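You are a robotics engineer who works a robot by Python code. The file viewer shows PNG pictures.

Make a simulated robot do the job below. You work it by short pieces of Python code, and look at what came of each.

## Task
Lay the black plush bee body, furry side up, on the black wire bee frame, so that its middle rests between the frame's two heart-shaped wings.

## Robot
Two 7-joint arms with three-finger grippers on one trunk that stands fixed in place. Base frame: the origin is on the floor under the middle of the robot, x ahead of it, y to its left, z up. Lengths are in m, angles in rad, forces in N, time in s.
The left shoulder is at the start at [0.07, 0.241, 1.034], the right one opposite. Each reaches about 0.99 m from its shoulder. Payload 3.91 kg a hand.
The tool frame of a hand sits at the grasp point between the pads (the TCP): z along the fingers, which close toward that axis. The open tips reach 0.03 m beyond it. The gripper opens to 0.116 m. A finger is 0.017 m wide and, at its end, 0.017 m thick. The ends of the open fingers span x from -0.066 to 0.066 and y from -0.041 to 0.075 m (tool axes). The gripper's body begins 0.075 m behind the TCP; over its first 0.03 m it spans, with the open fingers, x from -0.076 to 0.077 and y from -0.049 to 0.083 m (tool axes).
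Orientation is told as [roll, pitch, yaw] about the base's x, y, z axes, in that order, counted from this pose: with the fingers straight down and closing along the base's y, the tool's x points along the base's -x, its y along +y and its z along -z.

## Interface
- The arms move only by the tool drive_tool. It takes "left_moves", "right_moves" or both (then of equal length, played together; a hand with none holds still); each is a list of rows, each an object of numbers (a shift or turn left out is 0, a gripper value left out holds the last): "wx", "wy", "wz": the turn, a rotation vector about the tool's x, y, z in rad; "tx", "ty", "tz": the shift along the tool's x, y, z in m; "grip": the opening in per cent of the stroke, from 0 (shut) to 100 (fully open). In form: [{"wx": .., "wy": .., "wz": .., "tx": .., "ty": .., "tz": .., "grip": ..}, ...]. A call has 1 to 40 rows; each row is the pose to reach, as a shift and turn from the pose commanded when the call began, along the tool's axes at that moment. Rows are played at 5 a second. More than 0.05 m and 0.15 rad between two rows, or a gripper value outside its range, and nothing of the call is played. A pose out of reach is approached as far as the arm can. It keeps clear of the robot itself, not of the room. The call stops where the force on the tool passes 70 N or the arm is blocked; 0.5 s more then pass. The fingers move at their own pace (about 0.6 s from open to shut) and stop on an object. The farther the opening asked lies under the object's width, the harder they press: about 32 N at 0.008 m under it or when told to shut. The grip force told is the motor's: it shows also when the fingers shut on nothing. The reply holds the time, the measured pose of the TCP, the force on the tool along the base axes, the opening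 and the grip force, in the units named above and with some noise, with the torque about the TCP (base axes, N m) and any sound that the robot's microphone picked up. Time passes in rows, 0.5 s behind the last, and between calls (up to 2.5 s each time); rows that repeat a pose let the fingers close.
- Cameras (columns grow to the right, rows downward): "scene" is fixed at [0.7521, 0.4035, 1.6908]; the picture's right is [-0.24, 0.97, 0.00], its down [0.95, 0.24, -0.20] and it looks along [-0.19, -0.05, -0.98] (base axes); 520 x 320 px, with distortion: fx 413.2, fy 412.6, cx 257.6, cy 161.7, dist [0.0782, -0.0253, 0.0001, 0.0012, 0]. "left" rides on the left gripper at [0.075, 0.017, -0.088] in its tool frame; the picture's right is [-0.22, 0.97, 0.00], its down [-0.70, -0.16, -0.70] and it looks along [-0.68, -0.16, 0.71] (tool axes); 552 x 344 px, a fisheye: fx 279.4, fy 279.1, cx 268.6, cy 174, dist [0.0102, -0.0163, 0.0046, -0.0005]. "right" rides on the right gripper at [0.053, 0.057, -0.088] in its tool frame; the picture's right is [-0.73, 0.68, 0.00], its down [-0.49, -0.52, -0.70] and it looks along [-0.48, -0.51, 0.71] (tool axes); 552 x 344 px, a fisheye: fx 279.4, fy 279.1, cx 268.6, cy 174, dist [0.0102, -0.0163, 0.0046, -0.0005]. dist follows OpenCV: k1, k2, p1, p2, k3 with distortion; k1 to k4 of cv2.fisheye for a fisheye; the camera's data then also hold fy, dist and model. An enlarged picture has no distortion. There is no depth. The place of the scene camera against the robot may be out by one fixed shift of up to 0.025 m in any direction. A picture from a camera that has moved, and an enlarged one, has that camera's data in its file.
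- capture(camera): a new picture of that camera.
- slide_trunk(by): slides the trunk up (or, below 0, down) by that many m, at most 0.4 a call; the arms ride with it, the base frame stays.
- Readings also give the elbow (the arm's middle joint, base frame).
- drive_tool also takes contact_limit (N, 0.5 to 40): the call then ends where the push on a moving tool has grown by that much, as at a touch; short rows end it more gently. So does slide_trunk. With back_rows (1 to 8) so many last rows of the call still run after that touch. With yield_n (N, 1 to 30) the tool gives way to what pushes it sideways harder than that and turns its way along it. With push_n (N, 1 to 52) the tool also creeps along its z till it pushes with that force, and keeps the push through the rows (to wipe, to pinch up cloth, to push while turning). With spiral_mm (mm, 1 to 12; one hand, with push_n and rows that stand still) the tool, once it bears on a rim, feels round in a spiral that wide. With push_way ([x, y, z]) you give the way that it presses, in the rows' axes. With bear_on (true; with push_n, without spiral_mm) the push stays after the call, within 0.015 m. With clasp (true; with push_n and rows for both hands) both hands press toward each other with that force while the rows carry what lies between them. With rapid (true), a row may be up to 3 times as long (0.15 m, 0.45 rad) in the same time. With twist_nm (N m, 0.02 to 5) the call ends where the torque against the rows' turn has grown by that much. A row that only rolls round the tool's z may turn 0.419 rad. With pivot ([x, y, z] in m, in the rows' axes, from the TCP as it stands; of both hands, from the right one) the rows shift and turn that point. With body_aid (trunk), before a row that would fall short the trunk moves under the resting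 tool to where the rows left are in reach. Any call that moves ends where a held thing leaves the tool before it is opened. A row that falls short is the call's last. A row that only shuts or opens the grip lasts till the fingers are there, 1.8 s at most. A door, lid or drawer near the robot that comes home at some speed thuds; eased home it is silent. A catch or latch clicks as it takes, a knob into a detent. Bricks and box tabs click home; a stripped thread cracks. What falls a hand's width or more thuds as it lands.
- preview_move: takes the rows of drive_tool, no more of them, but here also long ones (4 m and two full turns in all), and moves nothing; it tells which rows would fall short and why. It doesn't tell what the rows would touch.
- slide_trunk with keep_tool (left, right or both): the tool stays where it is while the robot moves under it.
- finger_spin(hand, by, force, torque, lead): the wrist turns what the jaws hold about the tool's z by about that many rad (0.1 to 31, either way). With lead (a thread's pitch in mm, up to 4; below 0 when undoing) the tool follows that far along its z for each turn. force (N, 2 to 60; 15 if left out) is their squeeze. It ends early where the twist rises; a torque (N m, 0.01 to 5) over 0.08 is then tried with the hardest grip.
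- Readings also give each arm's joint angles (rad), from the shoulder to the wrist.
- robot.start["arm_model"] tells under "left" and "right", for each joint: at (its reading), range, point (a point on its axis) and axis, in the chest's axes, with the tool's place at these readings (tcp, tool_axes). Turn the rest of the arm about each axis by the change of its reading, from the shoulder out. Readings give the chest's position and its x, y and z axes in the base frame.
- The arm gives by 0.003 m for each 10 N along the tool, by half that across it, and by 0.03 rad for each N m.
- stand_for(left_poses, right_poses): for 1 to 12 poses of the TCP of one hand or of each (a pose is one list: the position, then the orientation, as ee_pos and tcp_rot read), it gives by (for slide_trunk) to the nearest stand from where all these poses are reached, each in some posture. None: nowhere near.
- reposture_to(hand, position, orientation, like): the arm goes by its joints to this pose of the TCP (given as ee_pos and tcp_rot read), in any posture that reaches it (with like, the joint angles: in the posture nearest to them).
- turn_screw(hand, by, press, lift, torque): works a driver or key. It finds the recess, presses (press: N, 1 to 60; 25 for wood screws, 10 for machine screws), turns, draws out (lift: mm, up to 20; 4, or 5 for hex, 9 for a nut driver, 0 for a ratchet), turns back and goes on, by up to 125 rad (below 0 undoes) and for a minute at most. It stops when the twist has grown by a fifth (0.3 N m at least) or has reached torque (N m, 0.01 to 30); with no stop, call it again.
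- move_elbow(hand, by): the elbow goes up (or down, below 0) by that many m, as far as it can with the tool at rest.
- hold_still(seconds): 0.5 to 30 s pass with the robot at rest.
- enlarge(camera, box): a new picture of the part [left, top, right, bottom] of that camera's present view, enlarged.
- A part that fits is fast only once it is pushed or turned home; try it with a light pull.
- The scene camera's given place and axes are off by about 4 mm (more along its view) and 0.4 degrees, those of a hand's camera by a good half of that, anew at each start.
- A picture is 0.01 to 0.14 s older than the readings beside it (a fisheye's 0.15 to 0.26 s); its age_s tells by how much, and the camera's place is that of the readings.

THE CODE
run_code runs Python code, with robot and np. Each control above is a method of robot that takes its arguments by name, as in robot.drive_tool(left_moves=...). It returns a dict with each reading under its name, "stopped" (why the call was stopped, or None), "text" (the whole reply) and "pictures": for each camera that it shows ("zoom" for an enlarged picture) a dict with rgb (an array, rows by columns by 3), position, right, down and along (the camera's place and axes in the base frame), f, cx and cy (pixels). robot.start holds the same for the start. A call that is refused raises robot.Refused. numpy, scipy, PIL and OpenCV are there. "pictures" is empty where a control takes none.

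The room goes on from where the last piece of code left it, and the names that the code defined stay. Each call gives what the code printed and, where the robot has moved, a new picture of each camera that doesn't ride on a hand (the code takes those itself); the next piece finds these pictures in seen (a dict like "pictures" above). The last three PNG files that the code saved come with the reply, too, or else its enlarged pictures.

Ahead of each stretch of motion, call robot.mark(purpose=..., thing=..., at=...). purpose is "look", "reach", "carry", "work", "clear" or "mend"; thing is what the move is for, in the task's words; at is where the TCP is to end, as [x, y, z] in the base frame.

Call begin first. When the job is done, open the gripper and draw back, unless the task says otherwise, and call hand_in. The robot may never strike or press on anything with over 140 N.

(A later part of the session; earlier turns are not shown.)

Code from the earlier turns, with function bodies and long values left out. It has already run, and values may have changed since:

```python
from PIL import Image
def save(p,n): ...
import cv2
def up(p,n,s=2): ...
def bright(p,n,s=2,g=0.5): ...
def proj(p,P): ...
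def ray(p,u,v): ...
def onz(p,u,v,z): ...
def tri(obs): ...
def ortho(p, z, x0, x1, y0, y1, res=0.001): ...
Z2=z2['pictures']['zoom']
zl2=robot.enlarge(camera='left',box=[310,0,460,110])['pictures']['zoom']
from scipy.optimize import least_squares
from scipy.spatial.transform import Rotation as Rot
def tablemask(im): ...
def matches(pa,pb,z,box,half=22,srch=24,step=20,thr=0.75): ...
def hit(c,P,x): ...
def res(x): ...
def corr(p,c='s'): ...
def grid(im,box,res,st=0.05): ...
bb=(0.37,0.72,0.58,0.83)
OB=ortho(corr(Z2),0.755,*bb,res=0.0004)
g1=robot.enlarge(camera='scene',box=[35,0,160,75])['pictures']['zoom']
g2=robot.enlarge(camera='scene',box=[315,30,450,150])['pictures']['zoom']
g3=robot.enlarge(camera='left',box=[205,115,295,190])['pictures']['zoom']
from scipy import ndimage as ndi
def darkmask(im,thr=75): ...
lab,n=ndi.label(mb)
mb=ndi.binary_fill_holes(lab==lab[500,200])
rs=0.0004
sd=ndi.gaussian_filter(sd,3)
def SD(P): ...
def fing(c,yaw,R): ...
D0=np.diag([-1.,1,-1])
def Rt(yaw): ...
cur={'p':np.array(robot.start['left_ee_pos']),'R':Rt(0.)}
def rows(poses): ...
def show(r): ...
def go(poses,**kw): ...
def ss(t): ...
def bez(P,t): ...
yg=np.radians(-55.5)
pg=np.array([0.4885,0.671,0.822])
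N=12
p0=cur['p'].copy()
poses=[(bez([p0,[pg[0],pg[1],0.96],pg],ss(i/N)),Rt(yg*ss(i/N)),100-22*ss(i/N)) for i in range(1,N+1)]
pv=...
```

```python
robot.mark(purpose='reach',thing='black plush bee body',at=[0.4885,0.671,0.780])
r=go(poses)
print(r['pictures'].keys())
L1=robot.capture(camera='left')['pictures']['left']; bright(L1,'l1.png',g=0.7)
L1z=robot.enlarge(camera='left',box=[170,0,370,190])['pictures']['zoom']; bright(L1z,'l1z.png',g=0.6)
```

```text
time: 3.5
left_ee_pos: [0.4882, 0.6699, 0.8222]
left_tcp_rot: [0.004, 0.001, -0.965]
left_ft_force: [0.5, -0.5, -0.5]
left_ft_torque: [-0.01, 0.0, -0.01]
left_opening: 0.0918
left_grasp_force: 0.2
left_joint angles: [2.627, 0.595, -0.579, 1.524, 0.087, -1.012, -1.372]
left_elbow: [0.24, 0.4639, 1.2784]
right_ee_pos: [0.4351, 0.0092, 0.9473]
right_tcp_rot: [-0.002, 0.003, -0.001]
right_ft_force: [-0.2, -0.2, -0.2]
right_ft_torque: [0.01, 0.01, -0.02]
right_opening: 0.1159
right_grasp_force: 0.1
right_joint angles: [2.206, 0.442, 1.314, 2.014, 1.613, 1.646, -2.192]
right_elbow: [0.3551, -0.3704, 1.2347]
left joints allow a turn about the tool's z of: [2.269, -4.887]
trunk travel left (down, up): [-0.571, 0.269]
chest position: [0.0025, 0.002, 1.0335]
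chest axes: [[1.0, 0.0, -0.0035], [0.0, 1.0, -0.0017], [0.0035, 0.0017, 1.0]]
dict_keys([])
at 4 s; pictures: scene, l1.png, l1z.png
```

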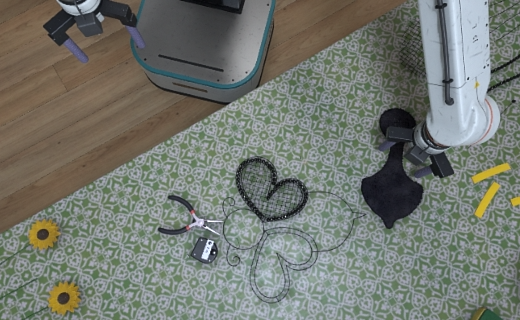

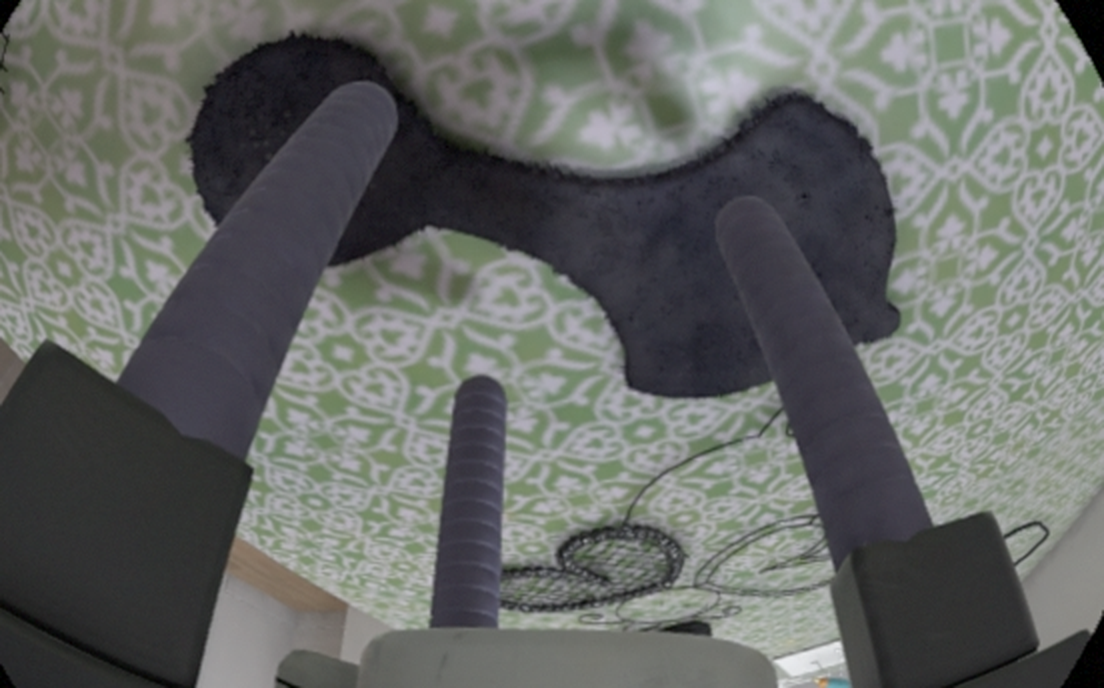

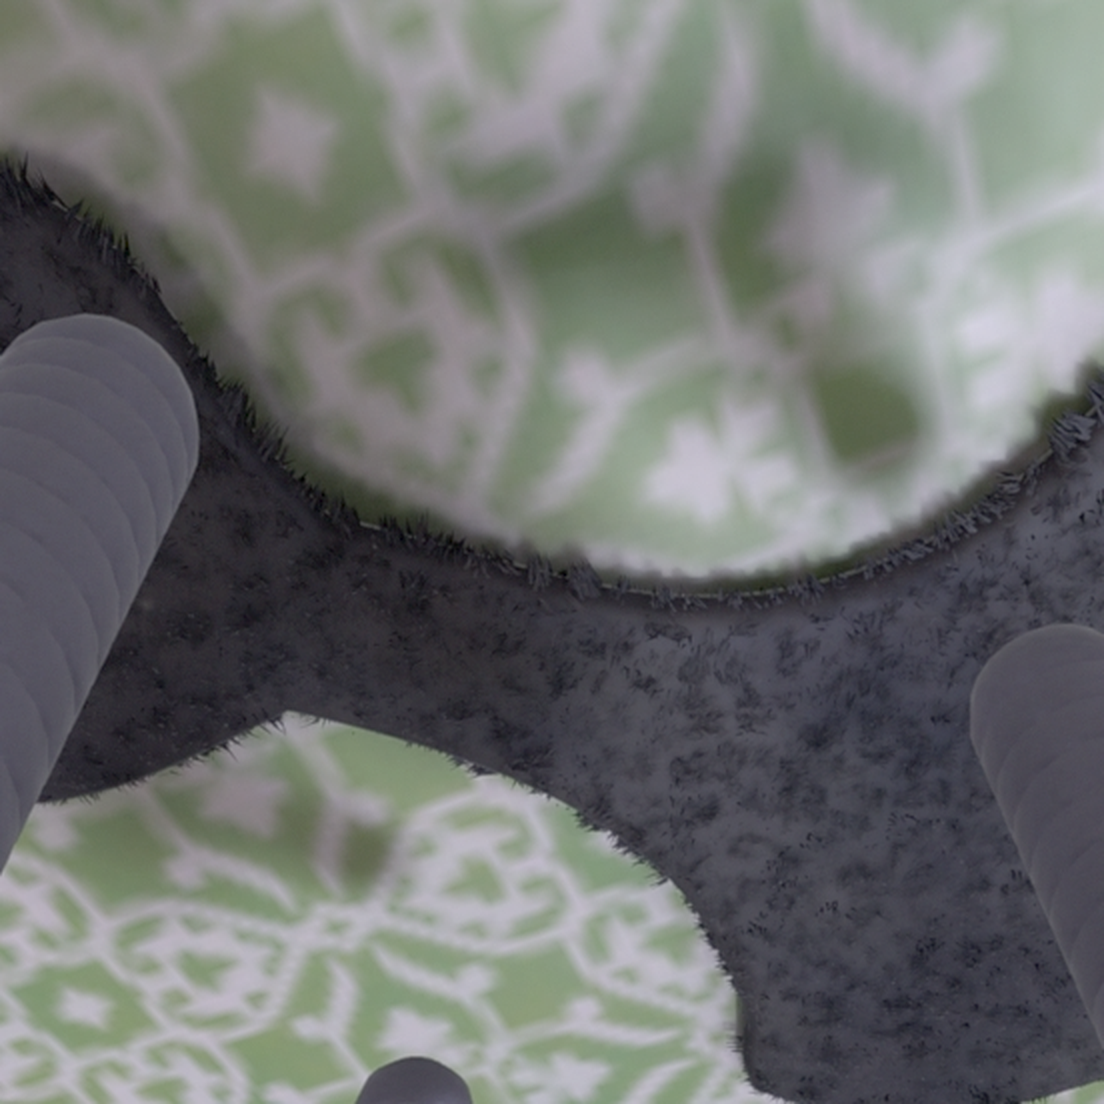

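```python
L1w=robot.enlarge(camera='left',box=[120,0,460,230])['pictures']['zoom']
for z in (0.745,0.749,0.753):
    for nm,pb in (('l0',corr(zl2,'l')),('l0raw',zl2),('s',corr(Z2))):
        v=matches(L1w,pb,z,(0.35,0.75,0.5,0.82),half=14,srch=10,step=12,thr=0.7)
        d=np.array([b-a for a,b,m in v]); print(z,nm,len(v),np.round(np.median(d,0)*1000,1),np.round(d.std(0)*1000,1))
bb2=(0.36,0.68,0.57,0.76)
def draw(im,box,P,rad,col,rs=0.0004):
    for p in np.atleast_2d(P): cv2.circle(im,(int(round((p[1]-box[2])/rs)),int(round((p[0]-box[0])/rs))),int(rad/rs),col,1)
S1=robot.enlarge(camera='scene',box=[340,100,460,235])['pictures']['zoom']
ims=[]
for p in (L1,corr(S1),corr(Z2)):
    o=ortho(p,0.753,*bb2,res=0.0004); o=(255*(o/255.)**0.7).astype(np.uint8)
    draw(o,bb2,fing(pg,yg,0.0459+0.0085),0.0085,(255,255,0)); draw(o,bb2,fing(pg,yg,0.039),0.0085,(0,255,255)); ims.append(grid(o,bb2,0.0004))
Image.fromarray(np.hstack(ims)).save('o.png')
# check finger model in the picture
a=np.array(Image.open('l1.png'))
for f in fing(r['left_ee_pos'],r['left_tcp_rot'][2],0.0459+0.0085):
    for dz in (0.0215,0.03):
        uv=proj(L1,np.r_[f,r['left_ee_pos'][2]-dz])*2; cv2.circle(a,(int(uv[0]),int(uv[1])),3,(255,0,0) if dz<0.03 else (0,255,0),-1)
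    for k in range(600):
        d=np.random.randn(3);d/=np.linalg.norm(d); uv=proj(L1,np.r_[f,r['left_ee_pos'][2]-0.0215]+0.0085*d)*2; a[int(uv[1]),int(uv[0])]=(255,255,0)
Image.fromarray(a).save('l1m.png')
```

```text
0.745 l0 45 [2.1 6.  0. ] [1.  1.2 0. ]
0.745 l0raw 44 [2.8 6.6 0. ] [1.1 1.2 0. ]
0.745 s 91 [0.3 6.5 0. ] [1.3 1.6 0. ]
0.749 l0 35 [2.9 1.6 0. ] [0.4 0.2 0. ]
0.749 l0raw 35 [3.4 2.2 0. ] [0.3 0.2 0. ]
0.749 s 88 [3.4 1.4 0. ] [0.5 0.2 0. ]
0.753 l0 37 [ 2.9 -2.6  0. ] [0.9 1.1 0. ]
0.753 l0raw 37 [ 3.7 -2.   0. ] [0.7 1.2 0. ]
0.753 s 80 [ 5.7 -3.7  0. ] [1.6 1.9 0. ]
at 4 s; pictures: o.png, l1m.png
```

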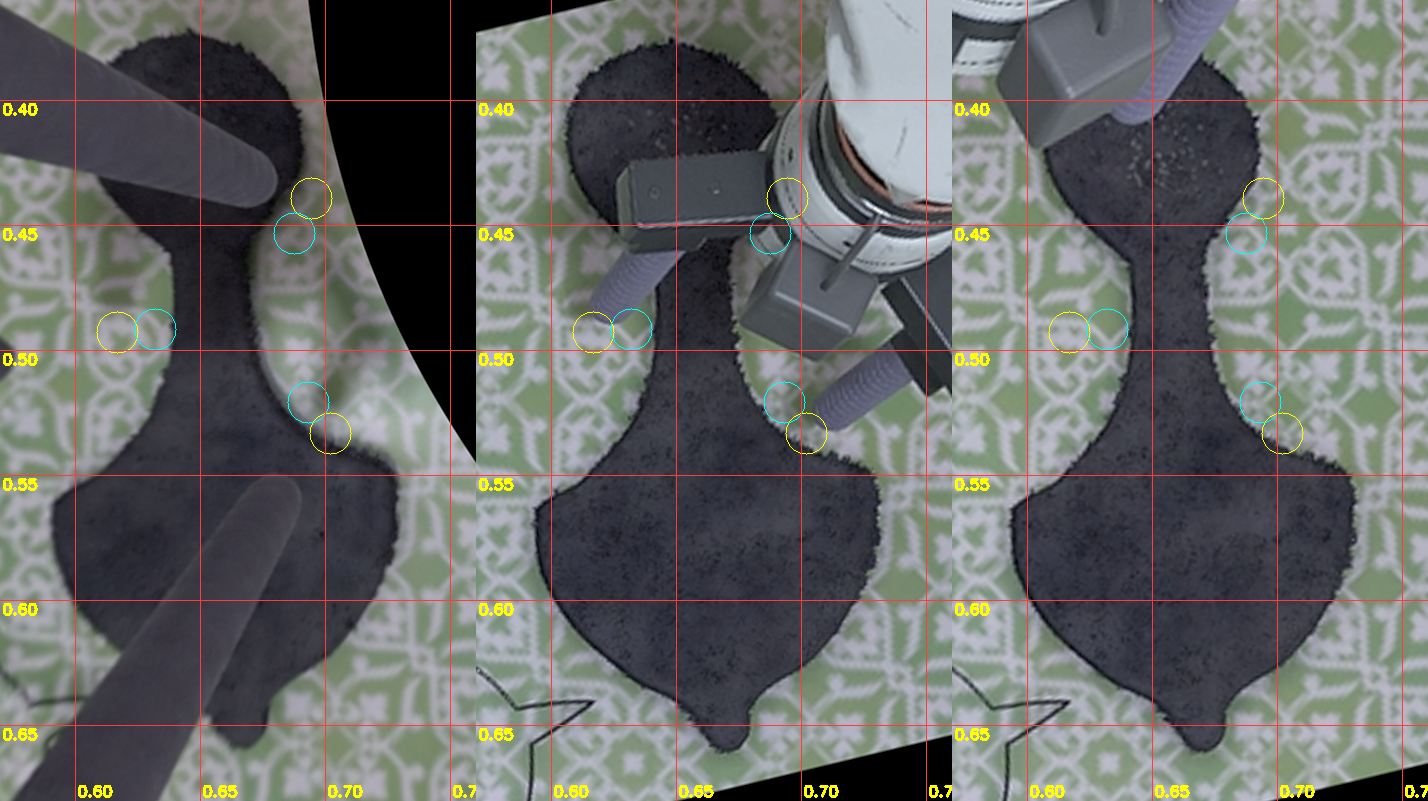

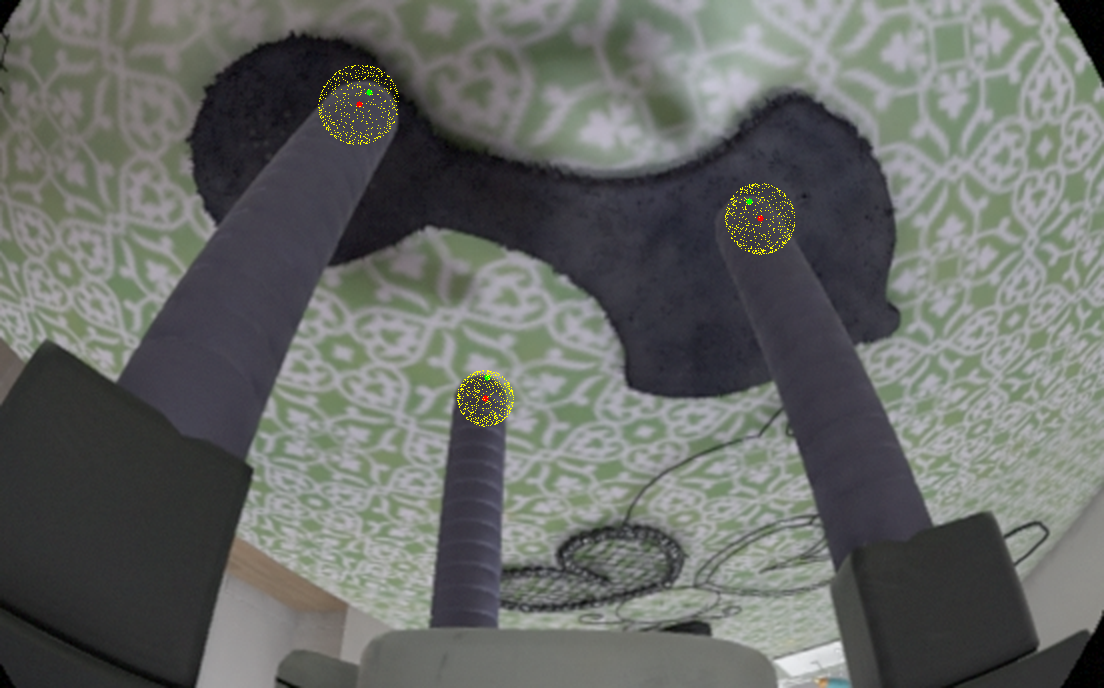

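```python
ZT=0.750
robot.mark(purpose='reach',thing='black plush bee body',at=[0.486,0.675,0.780])
p0=cur['p'].copy(); p1=np.array([0.4858,0.6755,0.785])
poses=[(np.r_[p0[:2]+(p1-p0)[:2]*ss(i/5),p0[2]+(p1-p0)[2]*i/8],Rt(yg),78-11*min(1,i/3)) for i in range(1,9)]
poses+=[(np.r_[p1[:2],z],Rt(yg),67) for z in (0.783,0.782,0.781,0.780,0.779,0.778,0.777,0.776)]
r=go(poses,contact_limit=3)
L2=robot.capture(camera='left')['pictures']['left']; bright(L2,'l1.png',g=0.7)
L2z=robot.enlarge(camera='left',box=[150,10,400,230])['pictures']['zoom']; bright(L2z,'l1z.png',g=0.6)
S2=robot.enlarge(camera='scene',box=[365,130,455,190])['pictures']['zoom']; bright(S2,'s2.png',g=0.6)
```

```text
time: 7.2
left_ee_pos: [0.4851, 0.6752, 0.7808]
left_tcp_rot: [-0.001, 0.001, -0.963]
left_ft_force: [-0.2, -0.5, 1.3]
left_ft_torque: [0.04, -0.03, -0.03]
left_opening: 0.0778
left_grasp_force: 0.1
left_joint angles: [2.555, 0.644, -0.552, 1.513, 0.058, -0.934, -1.398]
left_elbow: [0.2498, 0.4755, 1.2566]
right_ee_pos: [0.4351, 0.0094, 0.9472]
right_tcp_rot: [-0.002, 0.003, -0.001]
right_ft_force: [0.1, 0.4, -0.3]
right_ft_torque: [0.0, 0.01, 0.01]
right_opening: 0.1159
right_grasp_force: 0.0
right_joint angles: [2.206, 0.442, 1.314, 2.014, 1.613, 1.646, -2.192]
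right_elbow: [0.3531, -0.3713, 1.2334]
left joints allow a turn about the tool's z of: [2.269, -4.887]
trunk travel left (down, up): [-0.57, 0.27]
chest position: [0.0024, 0.002, 1.0334]
chest axes: [[1.0, 0.0001, -0.0034], [-0.0001, 1.0, -0.0016], [0.0034, 0.0016, 1.0]]
stopped in row 15 (left hand): the force on the tool changed by as much as was asked; the commanded pose now lies on the row's line, as far along as the tool got
at 7 s; pictures: scene, l1.png, l1z.png, s2.png
```

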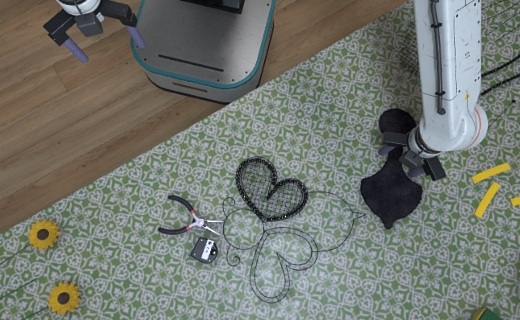

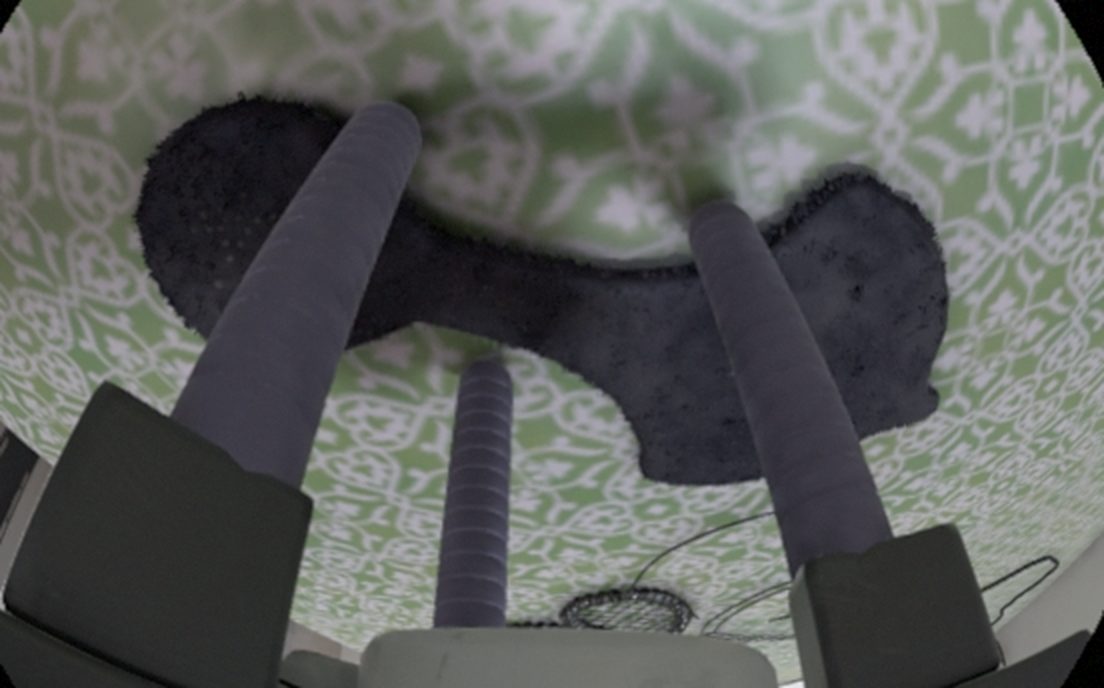

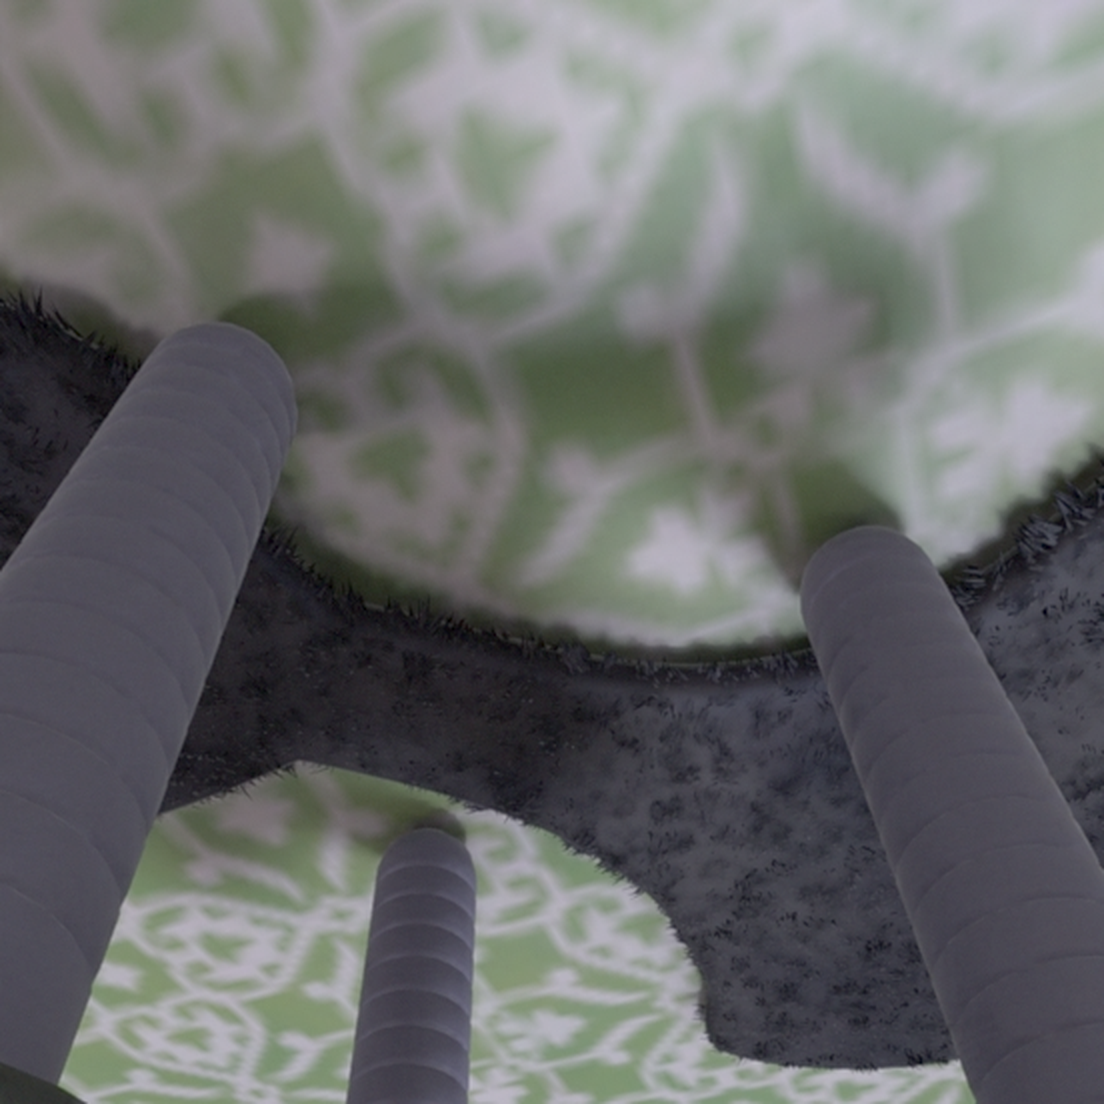

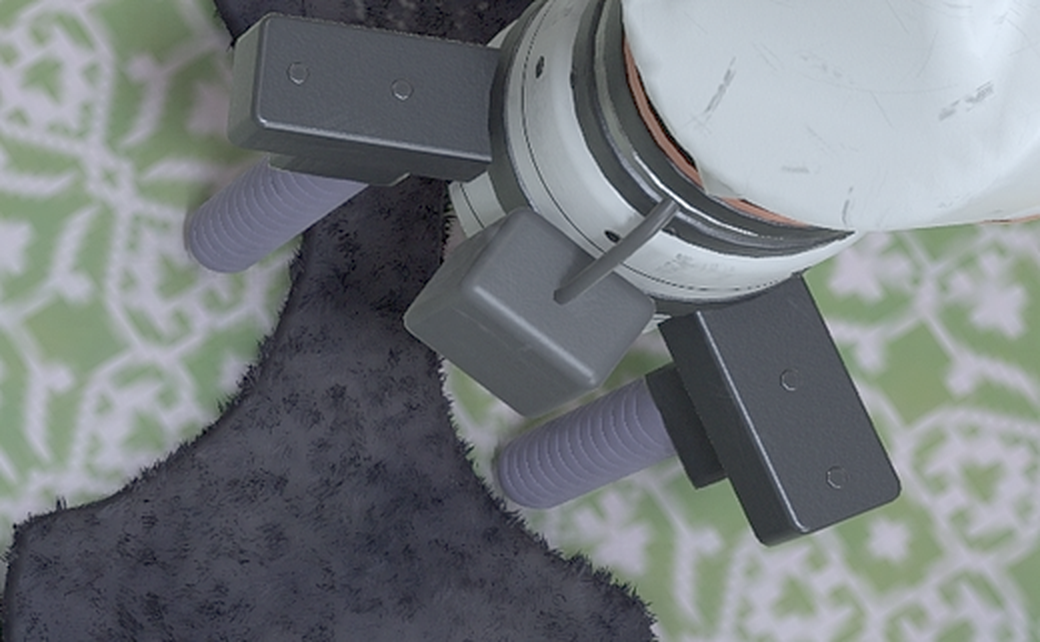

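```python
cur['p']=np.array([0.4858,0.6755,0.7806]);cur['R']=Rt(yg)
robot.mark(purpose='reach',thing='black plush bee body',at=[0.486,0.669,0.781])
p0=cur['p'].copy(); p1=np.array([0.4863,0.6690,0.7809])
poses=[(p0+(p1-p0)*np.array([min(1,i/4),min(1,i/4),1]),Rt(yg),g) for i,g in zip(range(1,7),(62,57,52,48,44,41))]
r=go(poses)
L3=robot.capture(camera='left')['pictures']['left']; bright(L3,'l1.png',g=0.7)
L3z=robot.enlarge(camera='left',box=[150,10,400,230])['pictures']['zoom']; bright(L3z,'l1z.png',g=0.6)
S3=robot.enlarge(camera='scene',box=[365,130,455,190])['pictures']['zoom']; bright(S3,'s2.png',g=0.6)
```

```text
time: 8.7
left_ee_pos: [0.4857, 0.6683, 0.781]
left_tcp_rot: [-0.004, -0.003, -0.968]
left_ft_force: [-0.6, -1.0, -0.2]
left_mean force: [-0.16, 0.02, 0.03]
left_ft_torque: [0.02, -0.06, 0.0]
left_opening: 0.0511
left_grasp_force: 14.9
left_joint angles: [2.562, 0.635, -0.552, 1.529, 0.058, -0.932, -1.393]
left_elbow: [0.2496, 0.4749, 1.2581]
right_ee_pos: [0.4352, 0.0093, 0.9473]
right_tcp_rot: [-0.002, 0.003, -0.001]
right_ft_force: [-0.3, 0.9, 0.4]
right_mean force: [0.03, -0.03, -0.2]
right_ft_torque: [0.0, -0.03, 0.01]
right_opening: 0.1159
right_grasp_force: 0.0
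right_joint angles: [2.206, 0.442, 1.314, 2.016, 1.613, 1.646, -2.192]
right_elbow: [0.3543, -0.3701, 1.2327]
left joints allow a turn about the tool's z of: [2.269, -4.887]
trunk travel left (down, up): [-0.57, 0.27]
chest position: [0.0026, 0.0022, 1.0335]
chest axes: [[1.0, 0.0, -0.0036], [0.0, 1.0, -0.0019], [0.0036, 0.0019, 1.0]]
at 9 s; pictures: scene, l1.png, l1z.png, s2.png
```

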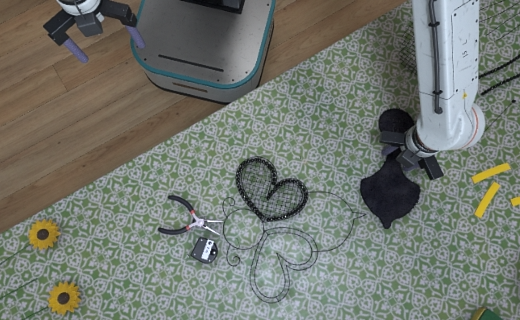

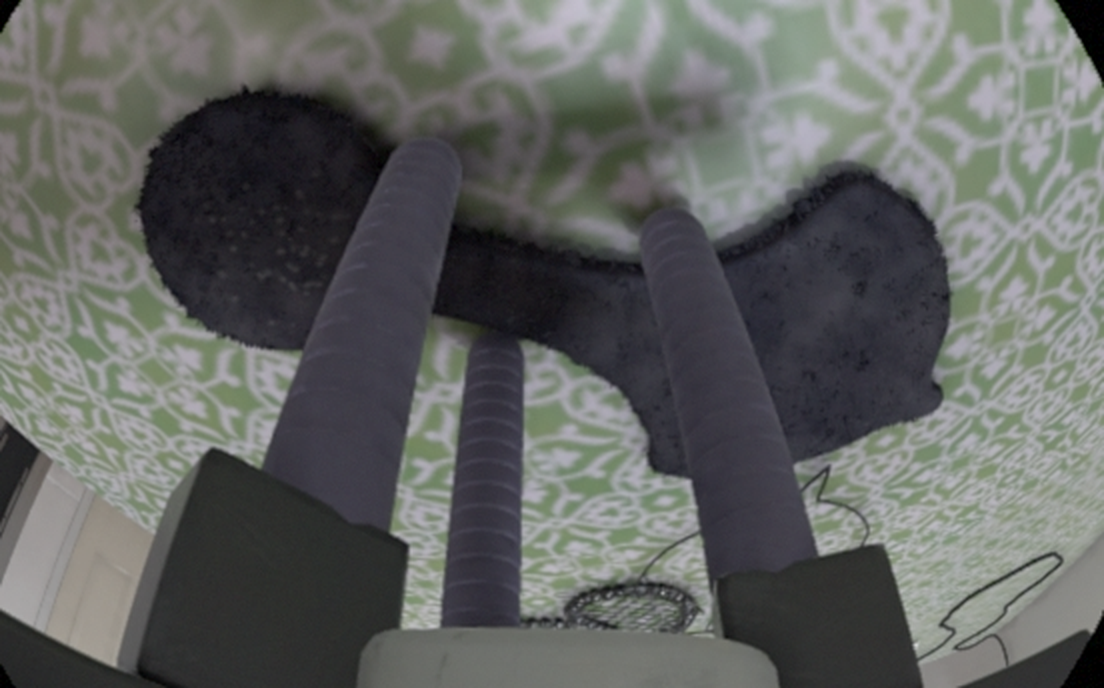

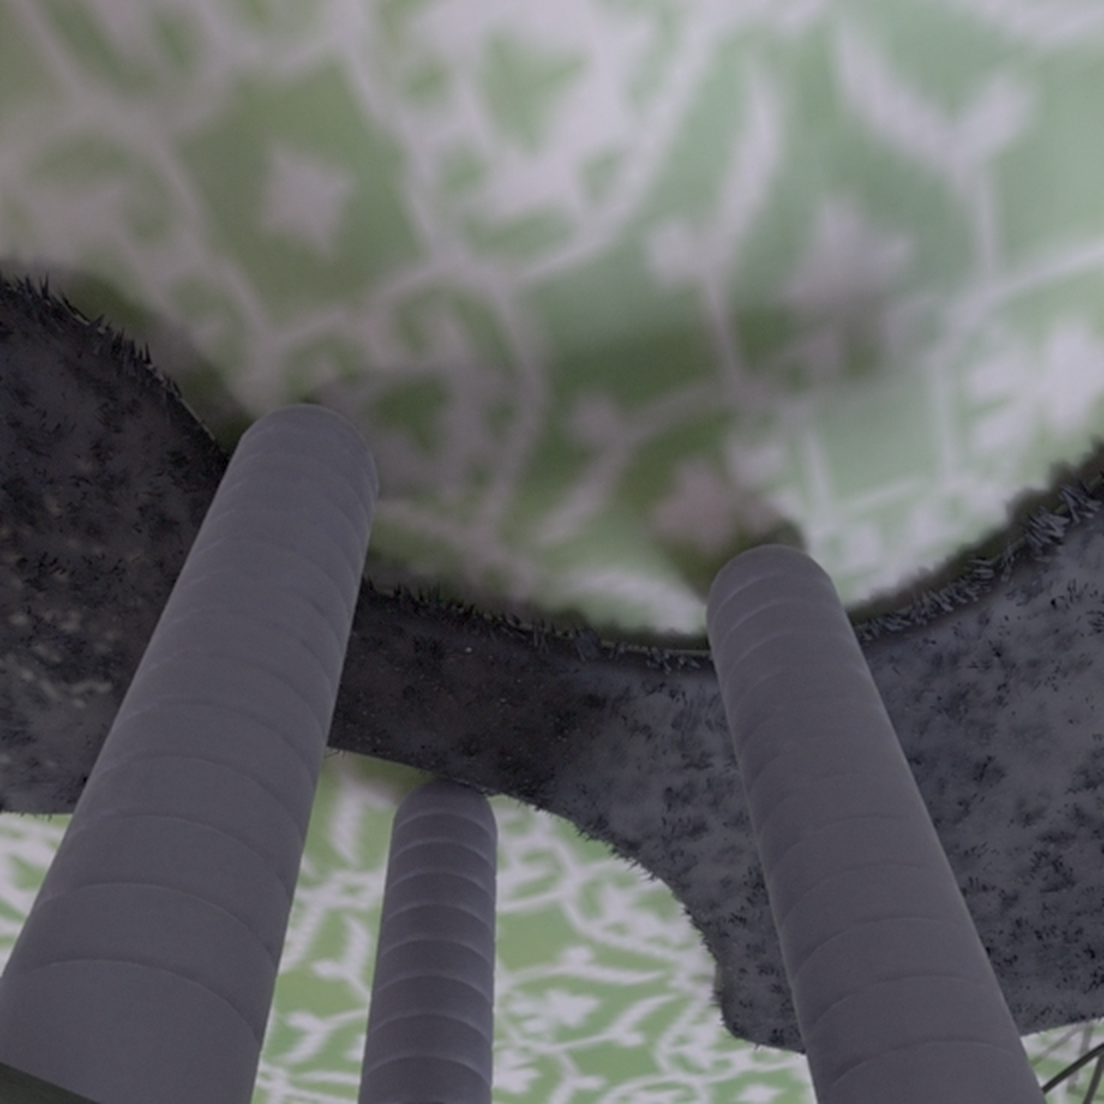

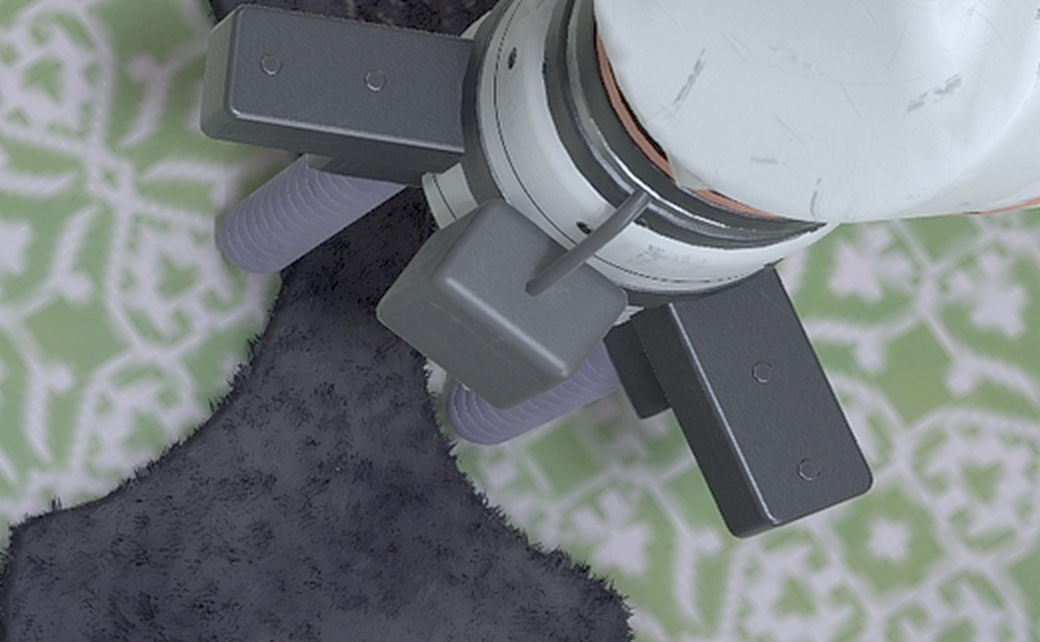

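```python
G={'p':np.array(r['left_ee_pos']),'rot':np.array(r['left_tcp_rot'])}
S3w=robot.enlarge(camera='scene',box=[340,100,460,235])['pictures']['zoom']
robot.mark(purpose='carry',thing='black plush bee body',at=[0.697,0.418,0.790])
p0=cur['p'].copy()
poses=[(p0+[0,0,dz],Rt(yg),None) for dz in (0.003,0.009,0.018,0.029,0.039,0.045)]
r=go(poses)
L4=robot.capture(camera='left')['pictures']['left']; bright(L4,'l1.png',g=0.7)
S4=robot.enlarge(camera='scene',box=[340,100,460,235])['pictures']['zoom']; bright(S4,'s2.png',g=0.6)
```

```text
time: 10.2
left_ee_pos: [0.4863, 0.6675, 0.8253]
left_tcp_rot: [-0.002, -0.001, -0.968]
left_ft_force: [0.6, 0.4, -0.6]
left_ft_torque: [0.01, 0.02, 0.01]
left_opening: 0.0477
left_grasp_force: 3.8
left_joint angles: [2.637, 0.597, -0.579, 1.527, 0.082, -1.023, -1.363]
left_elbow: [0.2356, 0.4644, 1.2772]
right_ee_pos: [0.4353, 0.0092, 0.9472]
right_tcp_rot: [-0.002, 0.005, -0.001]
right_ft_force: [-0.9, -0.1, -0.2]
right_ft_torque: [-0.03, 0.01, -0.02]
right_opening: 0.1159
right_grasp_force: 0.1
right_joint angles: [2.206, 0.442, 1.314, 2.014, 1.613, 1.646, -2.192]
right_elbow: [0.3543, -0.3701, 1.2327]
left joints allow a turn about the tool's z of: [2.269, -4.887]
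trunk travel left (down, up): [-0.57, 0.27]
chest position: [0.0026, 0.0021, 1.0335]
chest axes: [[1.0, 0.0, -0.0036], [0.0, 1.0, -0.0017], [0.0036, 0.0017, 1.0]]
at 10 s; pictures: scene, l1.png, s2.png
```

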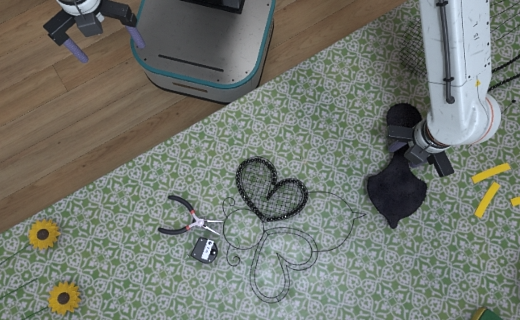

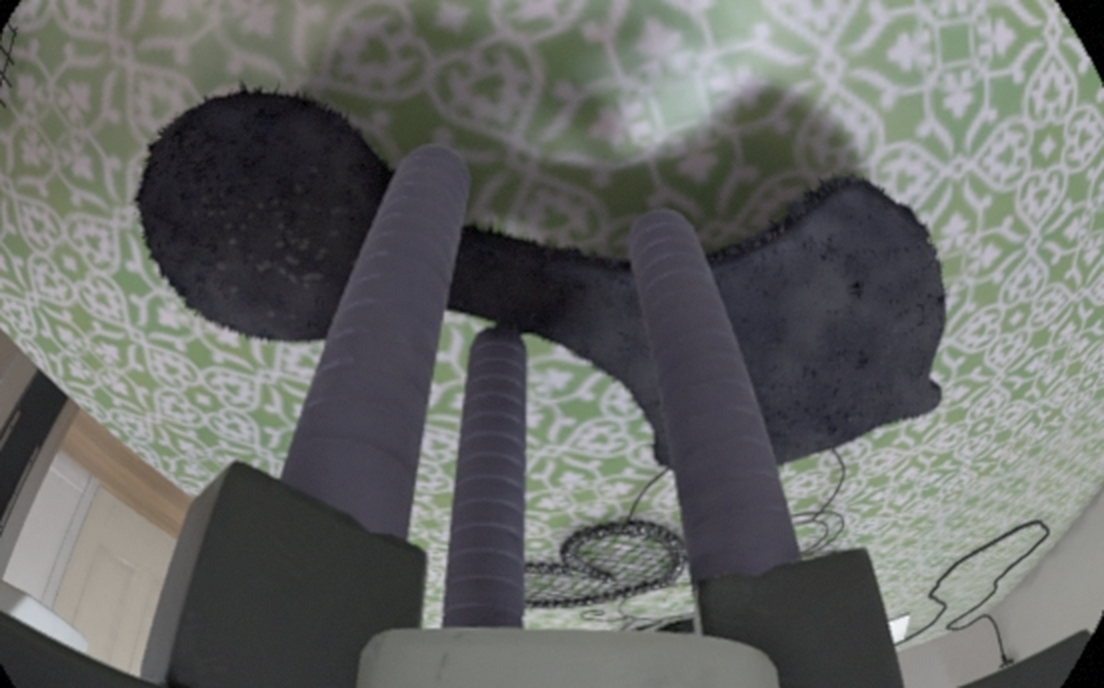

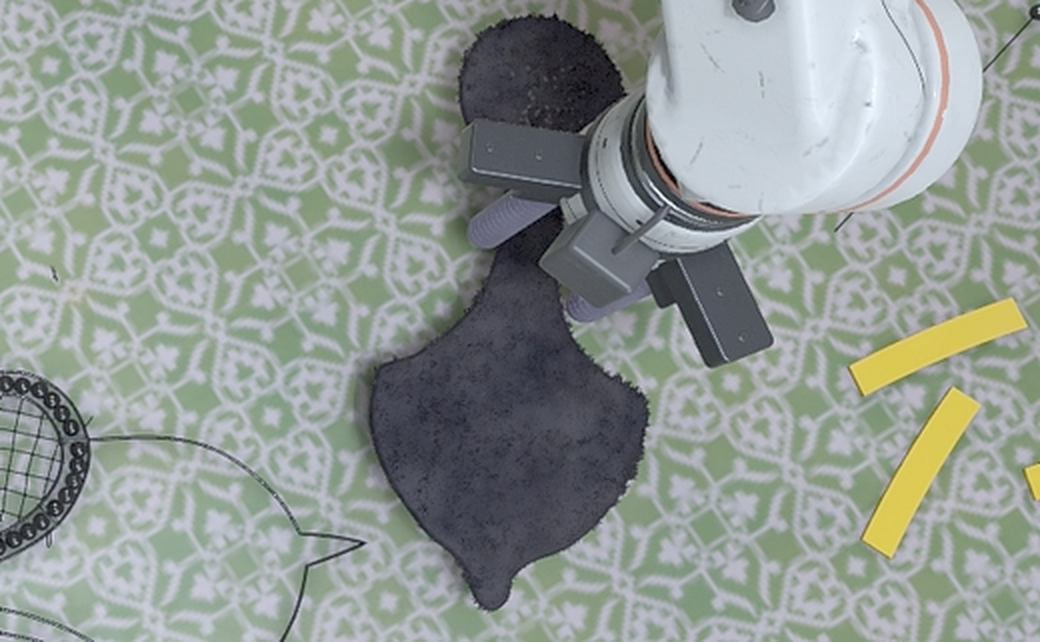

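```python
c=robot.capture(camera='left'); print(c['text']); L4b=c['pictures']['left']
L4z=robot.enlarge(camera='left',box=[190,60,360,200])['pictures']['zoom']; bright(L4z,'l1z.png',g=0.55)
S4z=robot.enlarge(camera='scene',box=[380,135,435,172])['pictures']['zoom']; bright(S4z,'s2.png',g=0.55)
# outline model from the first views (flat on the table)
o1=ortho(corr(S1),0.754,*bb2,res=0.0004); o2=ortho(corr(Z2),0.754,*bb2,res=0.0004)
o=o2.copy(); k=int((0.418-bb2[0])/0.0004); o[:k]=o1[:k]
k2=int((0.397-bb2[0])/0.0004); c2=int((0.672-bb2[2])/0.0004); o[k2:k,c2:]=o2[k2:k,c2:]
m=darkmask(o,66); lab,n=ndi.label(m); m=ndi.binary_fill_holes(lab==lab[520,220]).astype(np.uint8)
cn=max(cv2.findContours(m,cv2.RETR_EXTERNAL,cv2.CHAIN_APPROX_NONE)[0],key=len)[:,0,:].astype(float)
cn=ndi.gaussian_filter1d(cn,4,axis=0,mode='wrap')[::8]
OUT=np.stack([bb2[0]+cn[:,1]*.0004,bb2[2]+cn[:,0]*.0004,np.full(len(cn),0.754)],1)
oo=o.copy(); draw(oo,bb2,OUT,0.0005,(255,0,0)); Image.fromarray(oo).save('o.png')
```

```text
taken
at 10 s; pictures: l1z.png, s2.png, o.png
```

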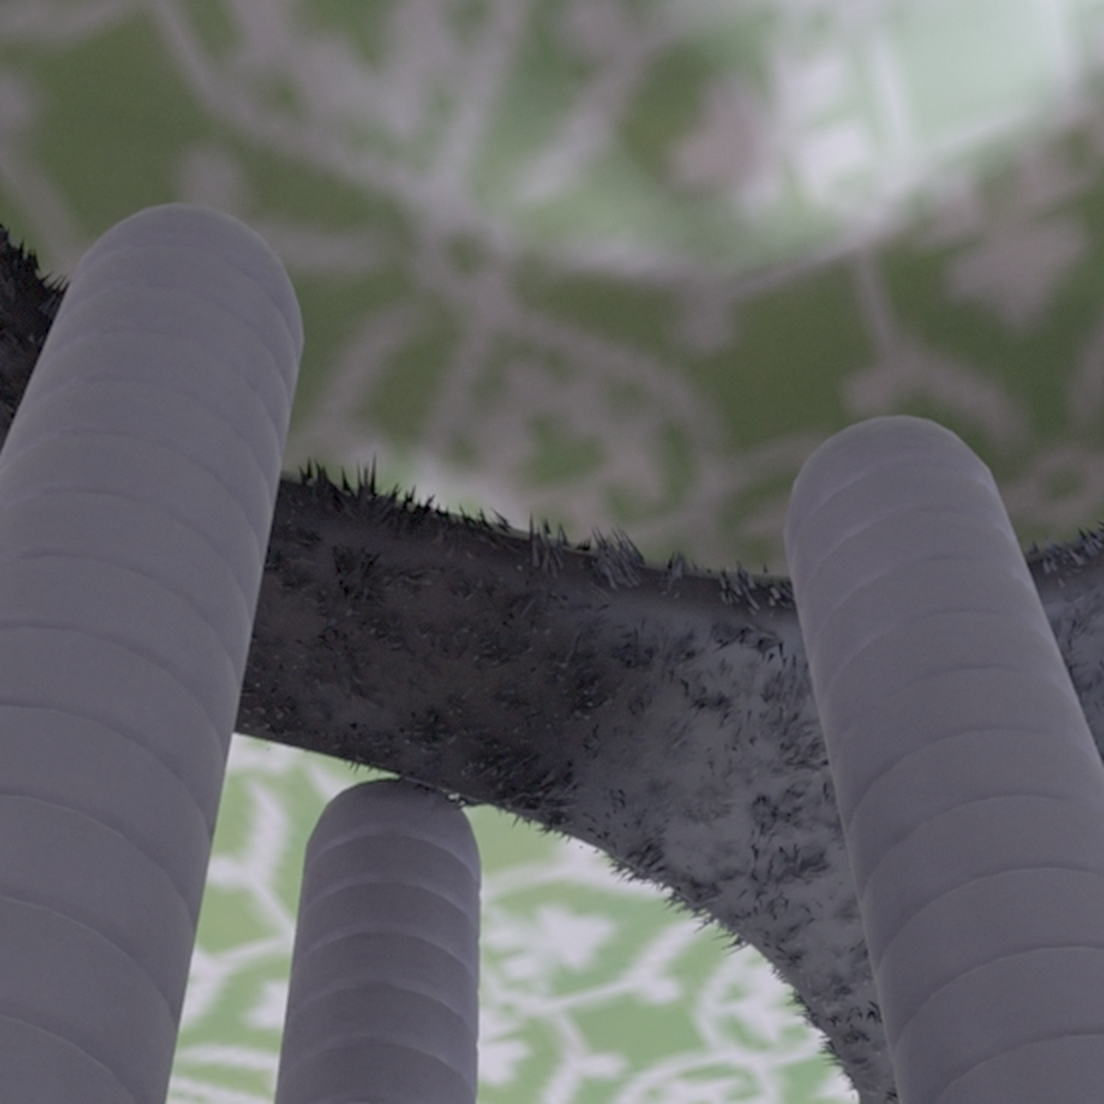

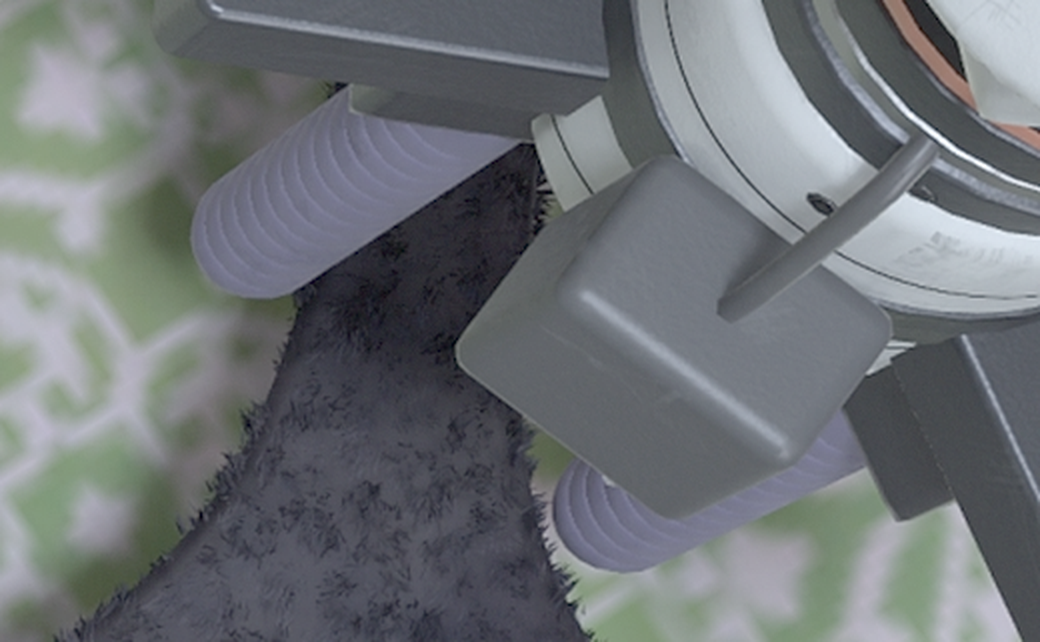

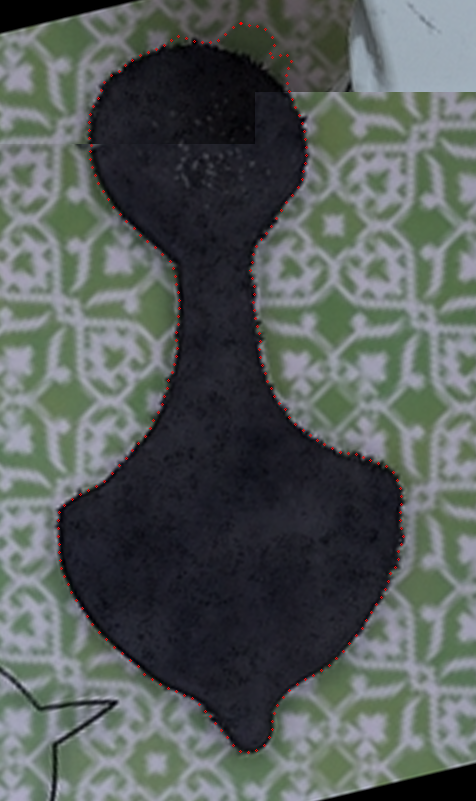

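```python
def plushmask(im,thr=66,s=1.0):
    g=cv2.GaussianBlur(im.astype(np.float32),(0,0),s)
    return ((g[...,1]<thr)&(g[...,2]>g[...,1]-3)&(im.sum(2)>0)).astype(np.uint8)
m=cv2.morphologyEx(plushmask(o,72,1.5),cv2.MORPH_OPEN,np.ones((5,5),np.uint8)); lab,n=ndi.label(m); m=ndi.binary_fill_holes(lab==lab[520,220]).astype(np.uint8)
cn=max(cv2.findContours(m,cv2.RETR_EXTERNAL,cv2.CHAIN_APPROX_NONE)[0],key=len)[:,0,:].astype(float)
cn=ndi.gaussian_filter1d(cn,4,axis=0,mode='wrap')[::8]
OUT=np.stack([bb2[0]+cn[:,1]*.0004,bb2[2]+cn[:,0]*.0004,np.full(len(cn),0.754)],1)
ii,jj=np.nonzero(m); PP=np.stack([bb2[0]+ii*.0004,bb2[2]+jj*.0004],1); com=PP.mean(0); w_,v_=np.linalg.eigh(np.cov(PP.T)); ax=v_[:,1]*np.sign(v_[0,1]); a0=np.arctan2(ax[1],ax[0])
print('com',com,'axis',np.degrees(a0))
MOD=Rot.from_euler('z',-a0).apply(OUT-np.r_[com,0.754]); print(MOD.min(0),MOD.max(0))
def sdimg(p,thr):
    m=plushmask(p['rgb'],thr,0.8); m=cv2.morphologyEx(m,cv2.MORPH_OPEN,np.ones((3,3),np.uint8)); m=cv2.morphologyEx(m,cv2.MORPH_CLOSE,np.ones((3,3),np.uint8))>0
    return ndi.gaussian_filter(ndi.distance_transform_edt(~m)-ndi.distance_transform_edt(m),1.0)
def place(x): return Rot.from_euler('xyz',x[3:6]).apply(MOD)+x[:3]
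def fit(views,x0,name=None):
    sds=[sdimg(p,t) for p,t in views]
    def f(x):
        P=place(x); rr=[]
        for (p,t),s_ in zip(views,sds):
            uv=proj(p,P); rr.append(ndi.map_coordinates(s_,[uv[:,1],uv[:,0]],order=1,mode='nearest'))
        return np.concatenate(rr)
    q=least_squares(f,x0,loss='cauchy',f_scale=3,x_scale=[.001]*3+[.01]*3); q=least_squares(f,q.x,loss='cauchy',f_scale=1,x_scale=[.001]*3+[.01]*3)
    if name:
        for i,(p,t) in enumerate(views):
            a=cv2.resize((255*(p['rgb']/255.)**0.7).astype(np.uint8),None,fx=2,fy=2,interpolation=cv2.INTER_CUBIC)
            for u,v in proj(p,place(q.x)): cv2.circle(a,(int(2*u+1),int(2*v+1)),1,(255,0,0),-1)
            Image.fromarray(a).save(name+str(i)+'.png')
    print(np.round(q.x[:3],4),np.round(np.degrees(q.x[3:]),1),np.median(abs(q.fun)),'zmin',place(q.x)[:,2].min()); return q.x
x2=fit([(L2,66)],np.r_[com-[.003,.0015],0.754,0,0,a0])
x3=fit([(L3,66)],np.r_[com-[.003,.005],0.754,0,0,a0])
x4=fit([(L4b,66)],np.r_[com-[.003,.005],0.797,0.1,0,a0],'f')
x4s=fit([(corr(S4),72)],np.r_[com-[.0,.005],0.797,0.1,0,a0],'g')
```

```text
com [0.52718795 0.65843817] axis 4.848477243367904
[-0.15283005 -0.069085    0.        ] [0.13320252 0.06912788 0.        ]
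[0.525  0.6576 0.7512] [-1.9 -0.4  5.4] 1.5590990034089485 zmin 0.7488955582802667
[0.5258 0.655  0.7504] [-4.1 -0.3  4.4] 1.9106453455950372 zmin 0.745660168436324
[0.5268 0.653  0.7948] [ 0.3 -0.5  4.4] 2.5819590487854085 zmin 0.7933124736277947
[0.5252 0.6626 0.7757] [-6.3  5.6  5.6] 1.3493513100283097 zmin 0.7616738682580206
at 10 s; pictures: f0.png, g0.png
```

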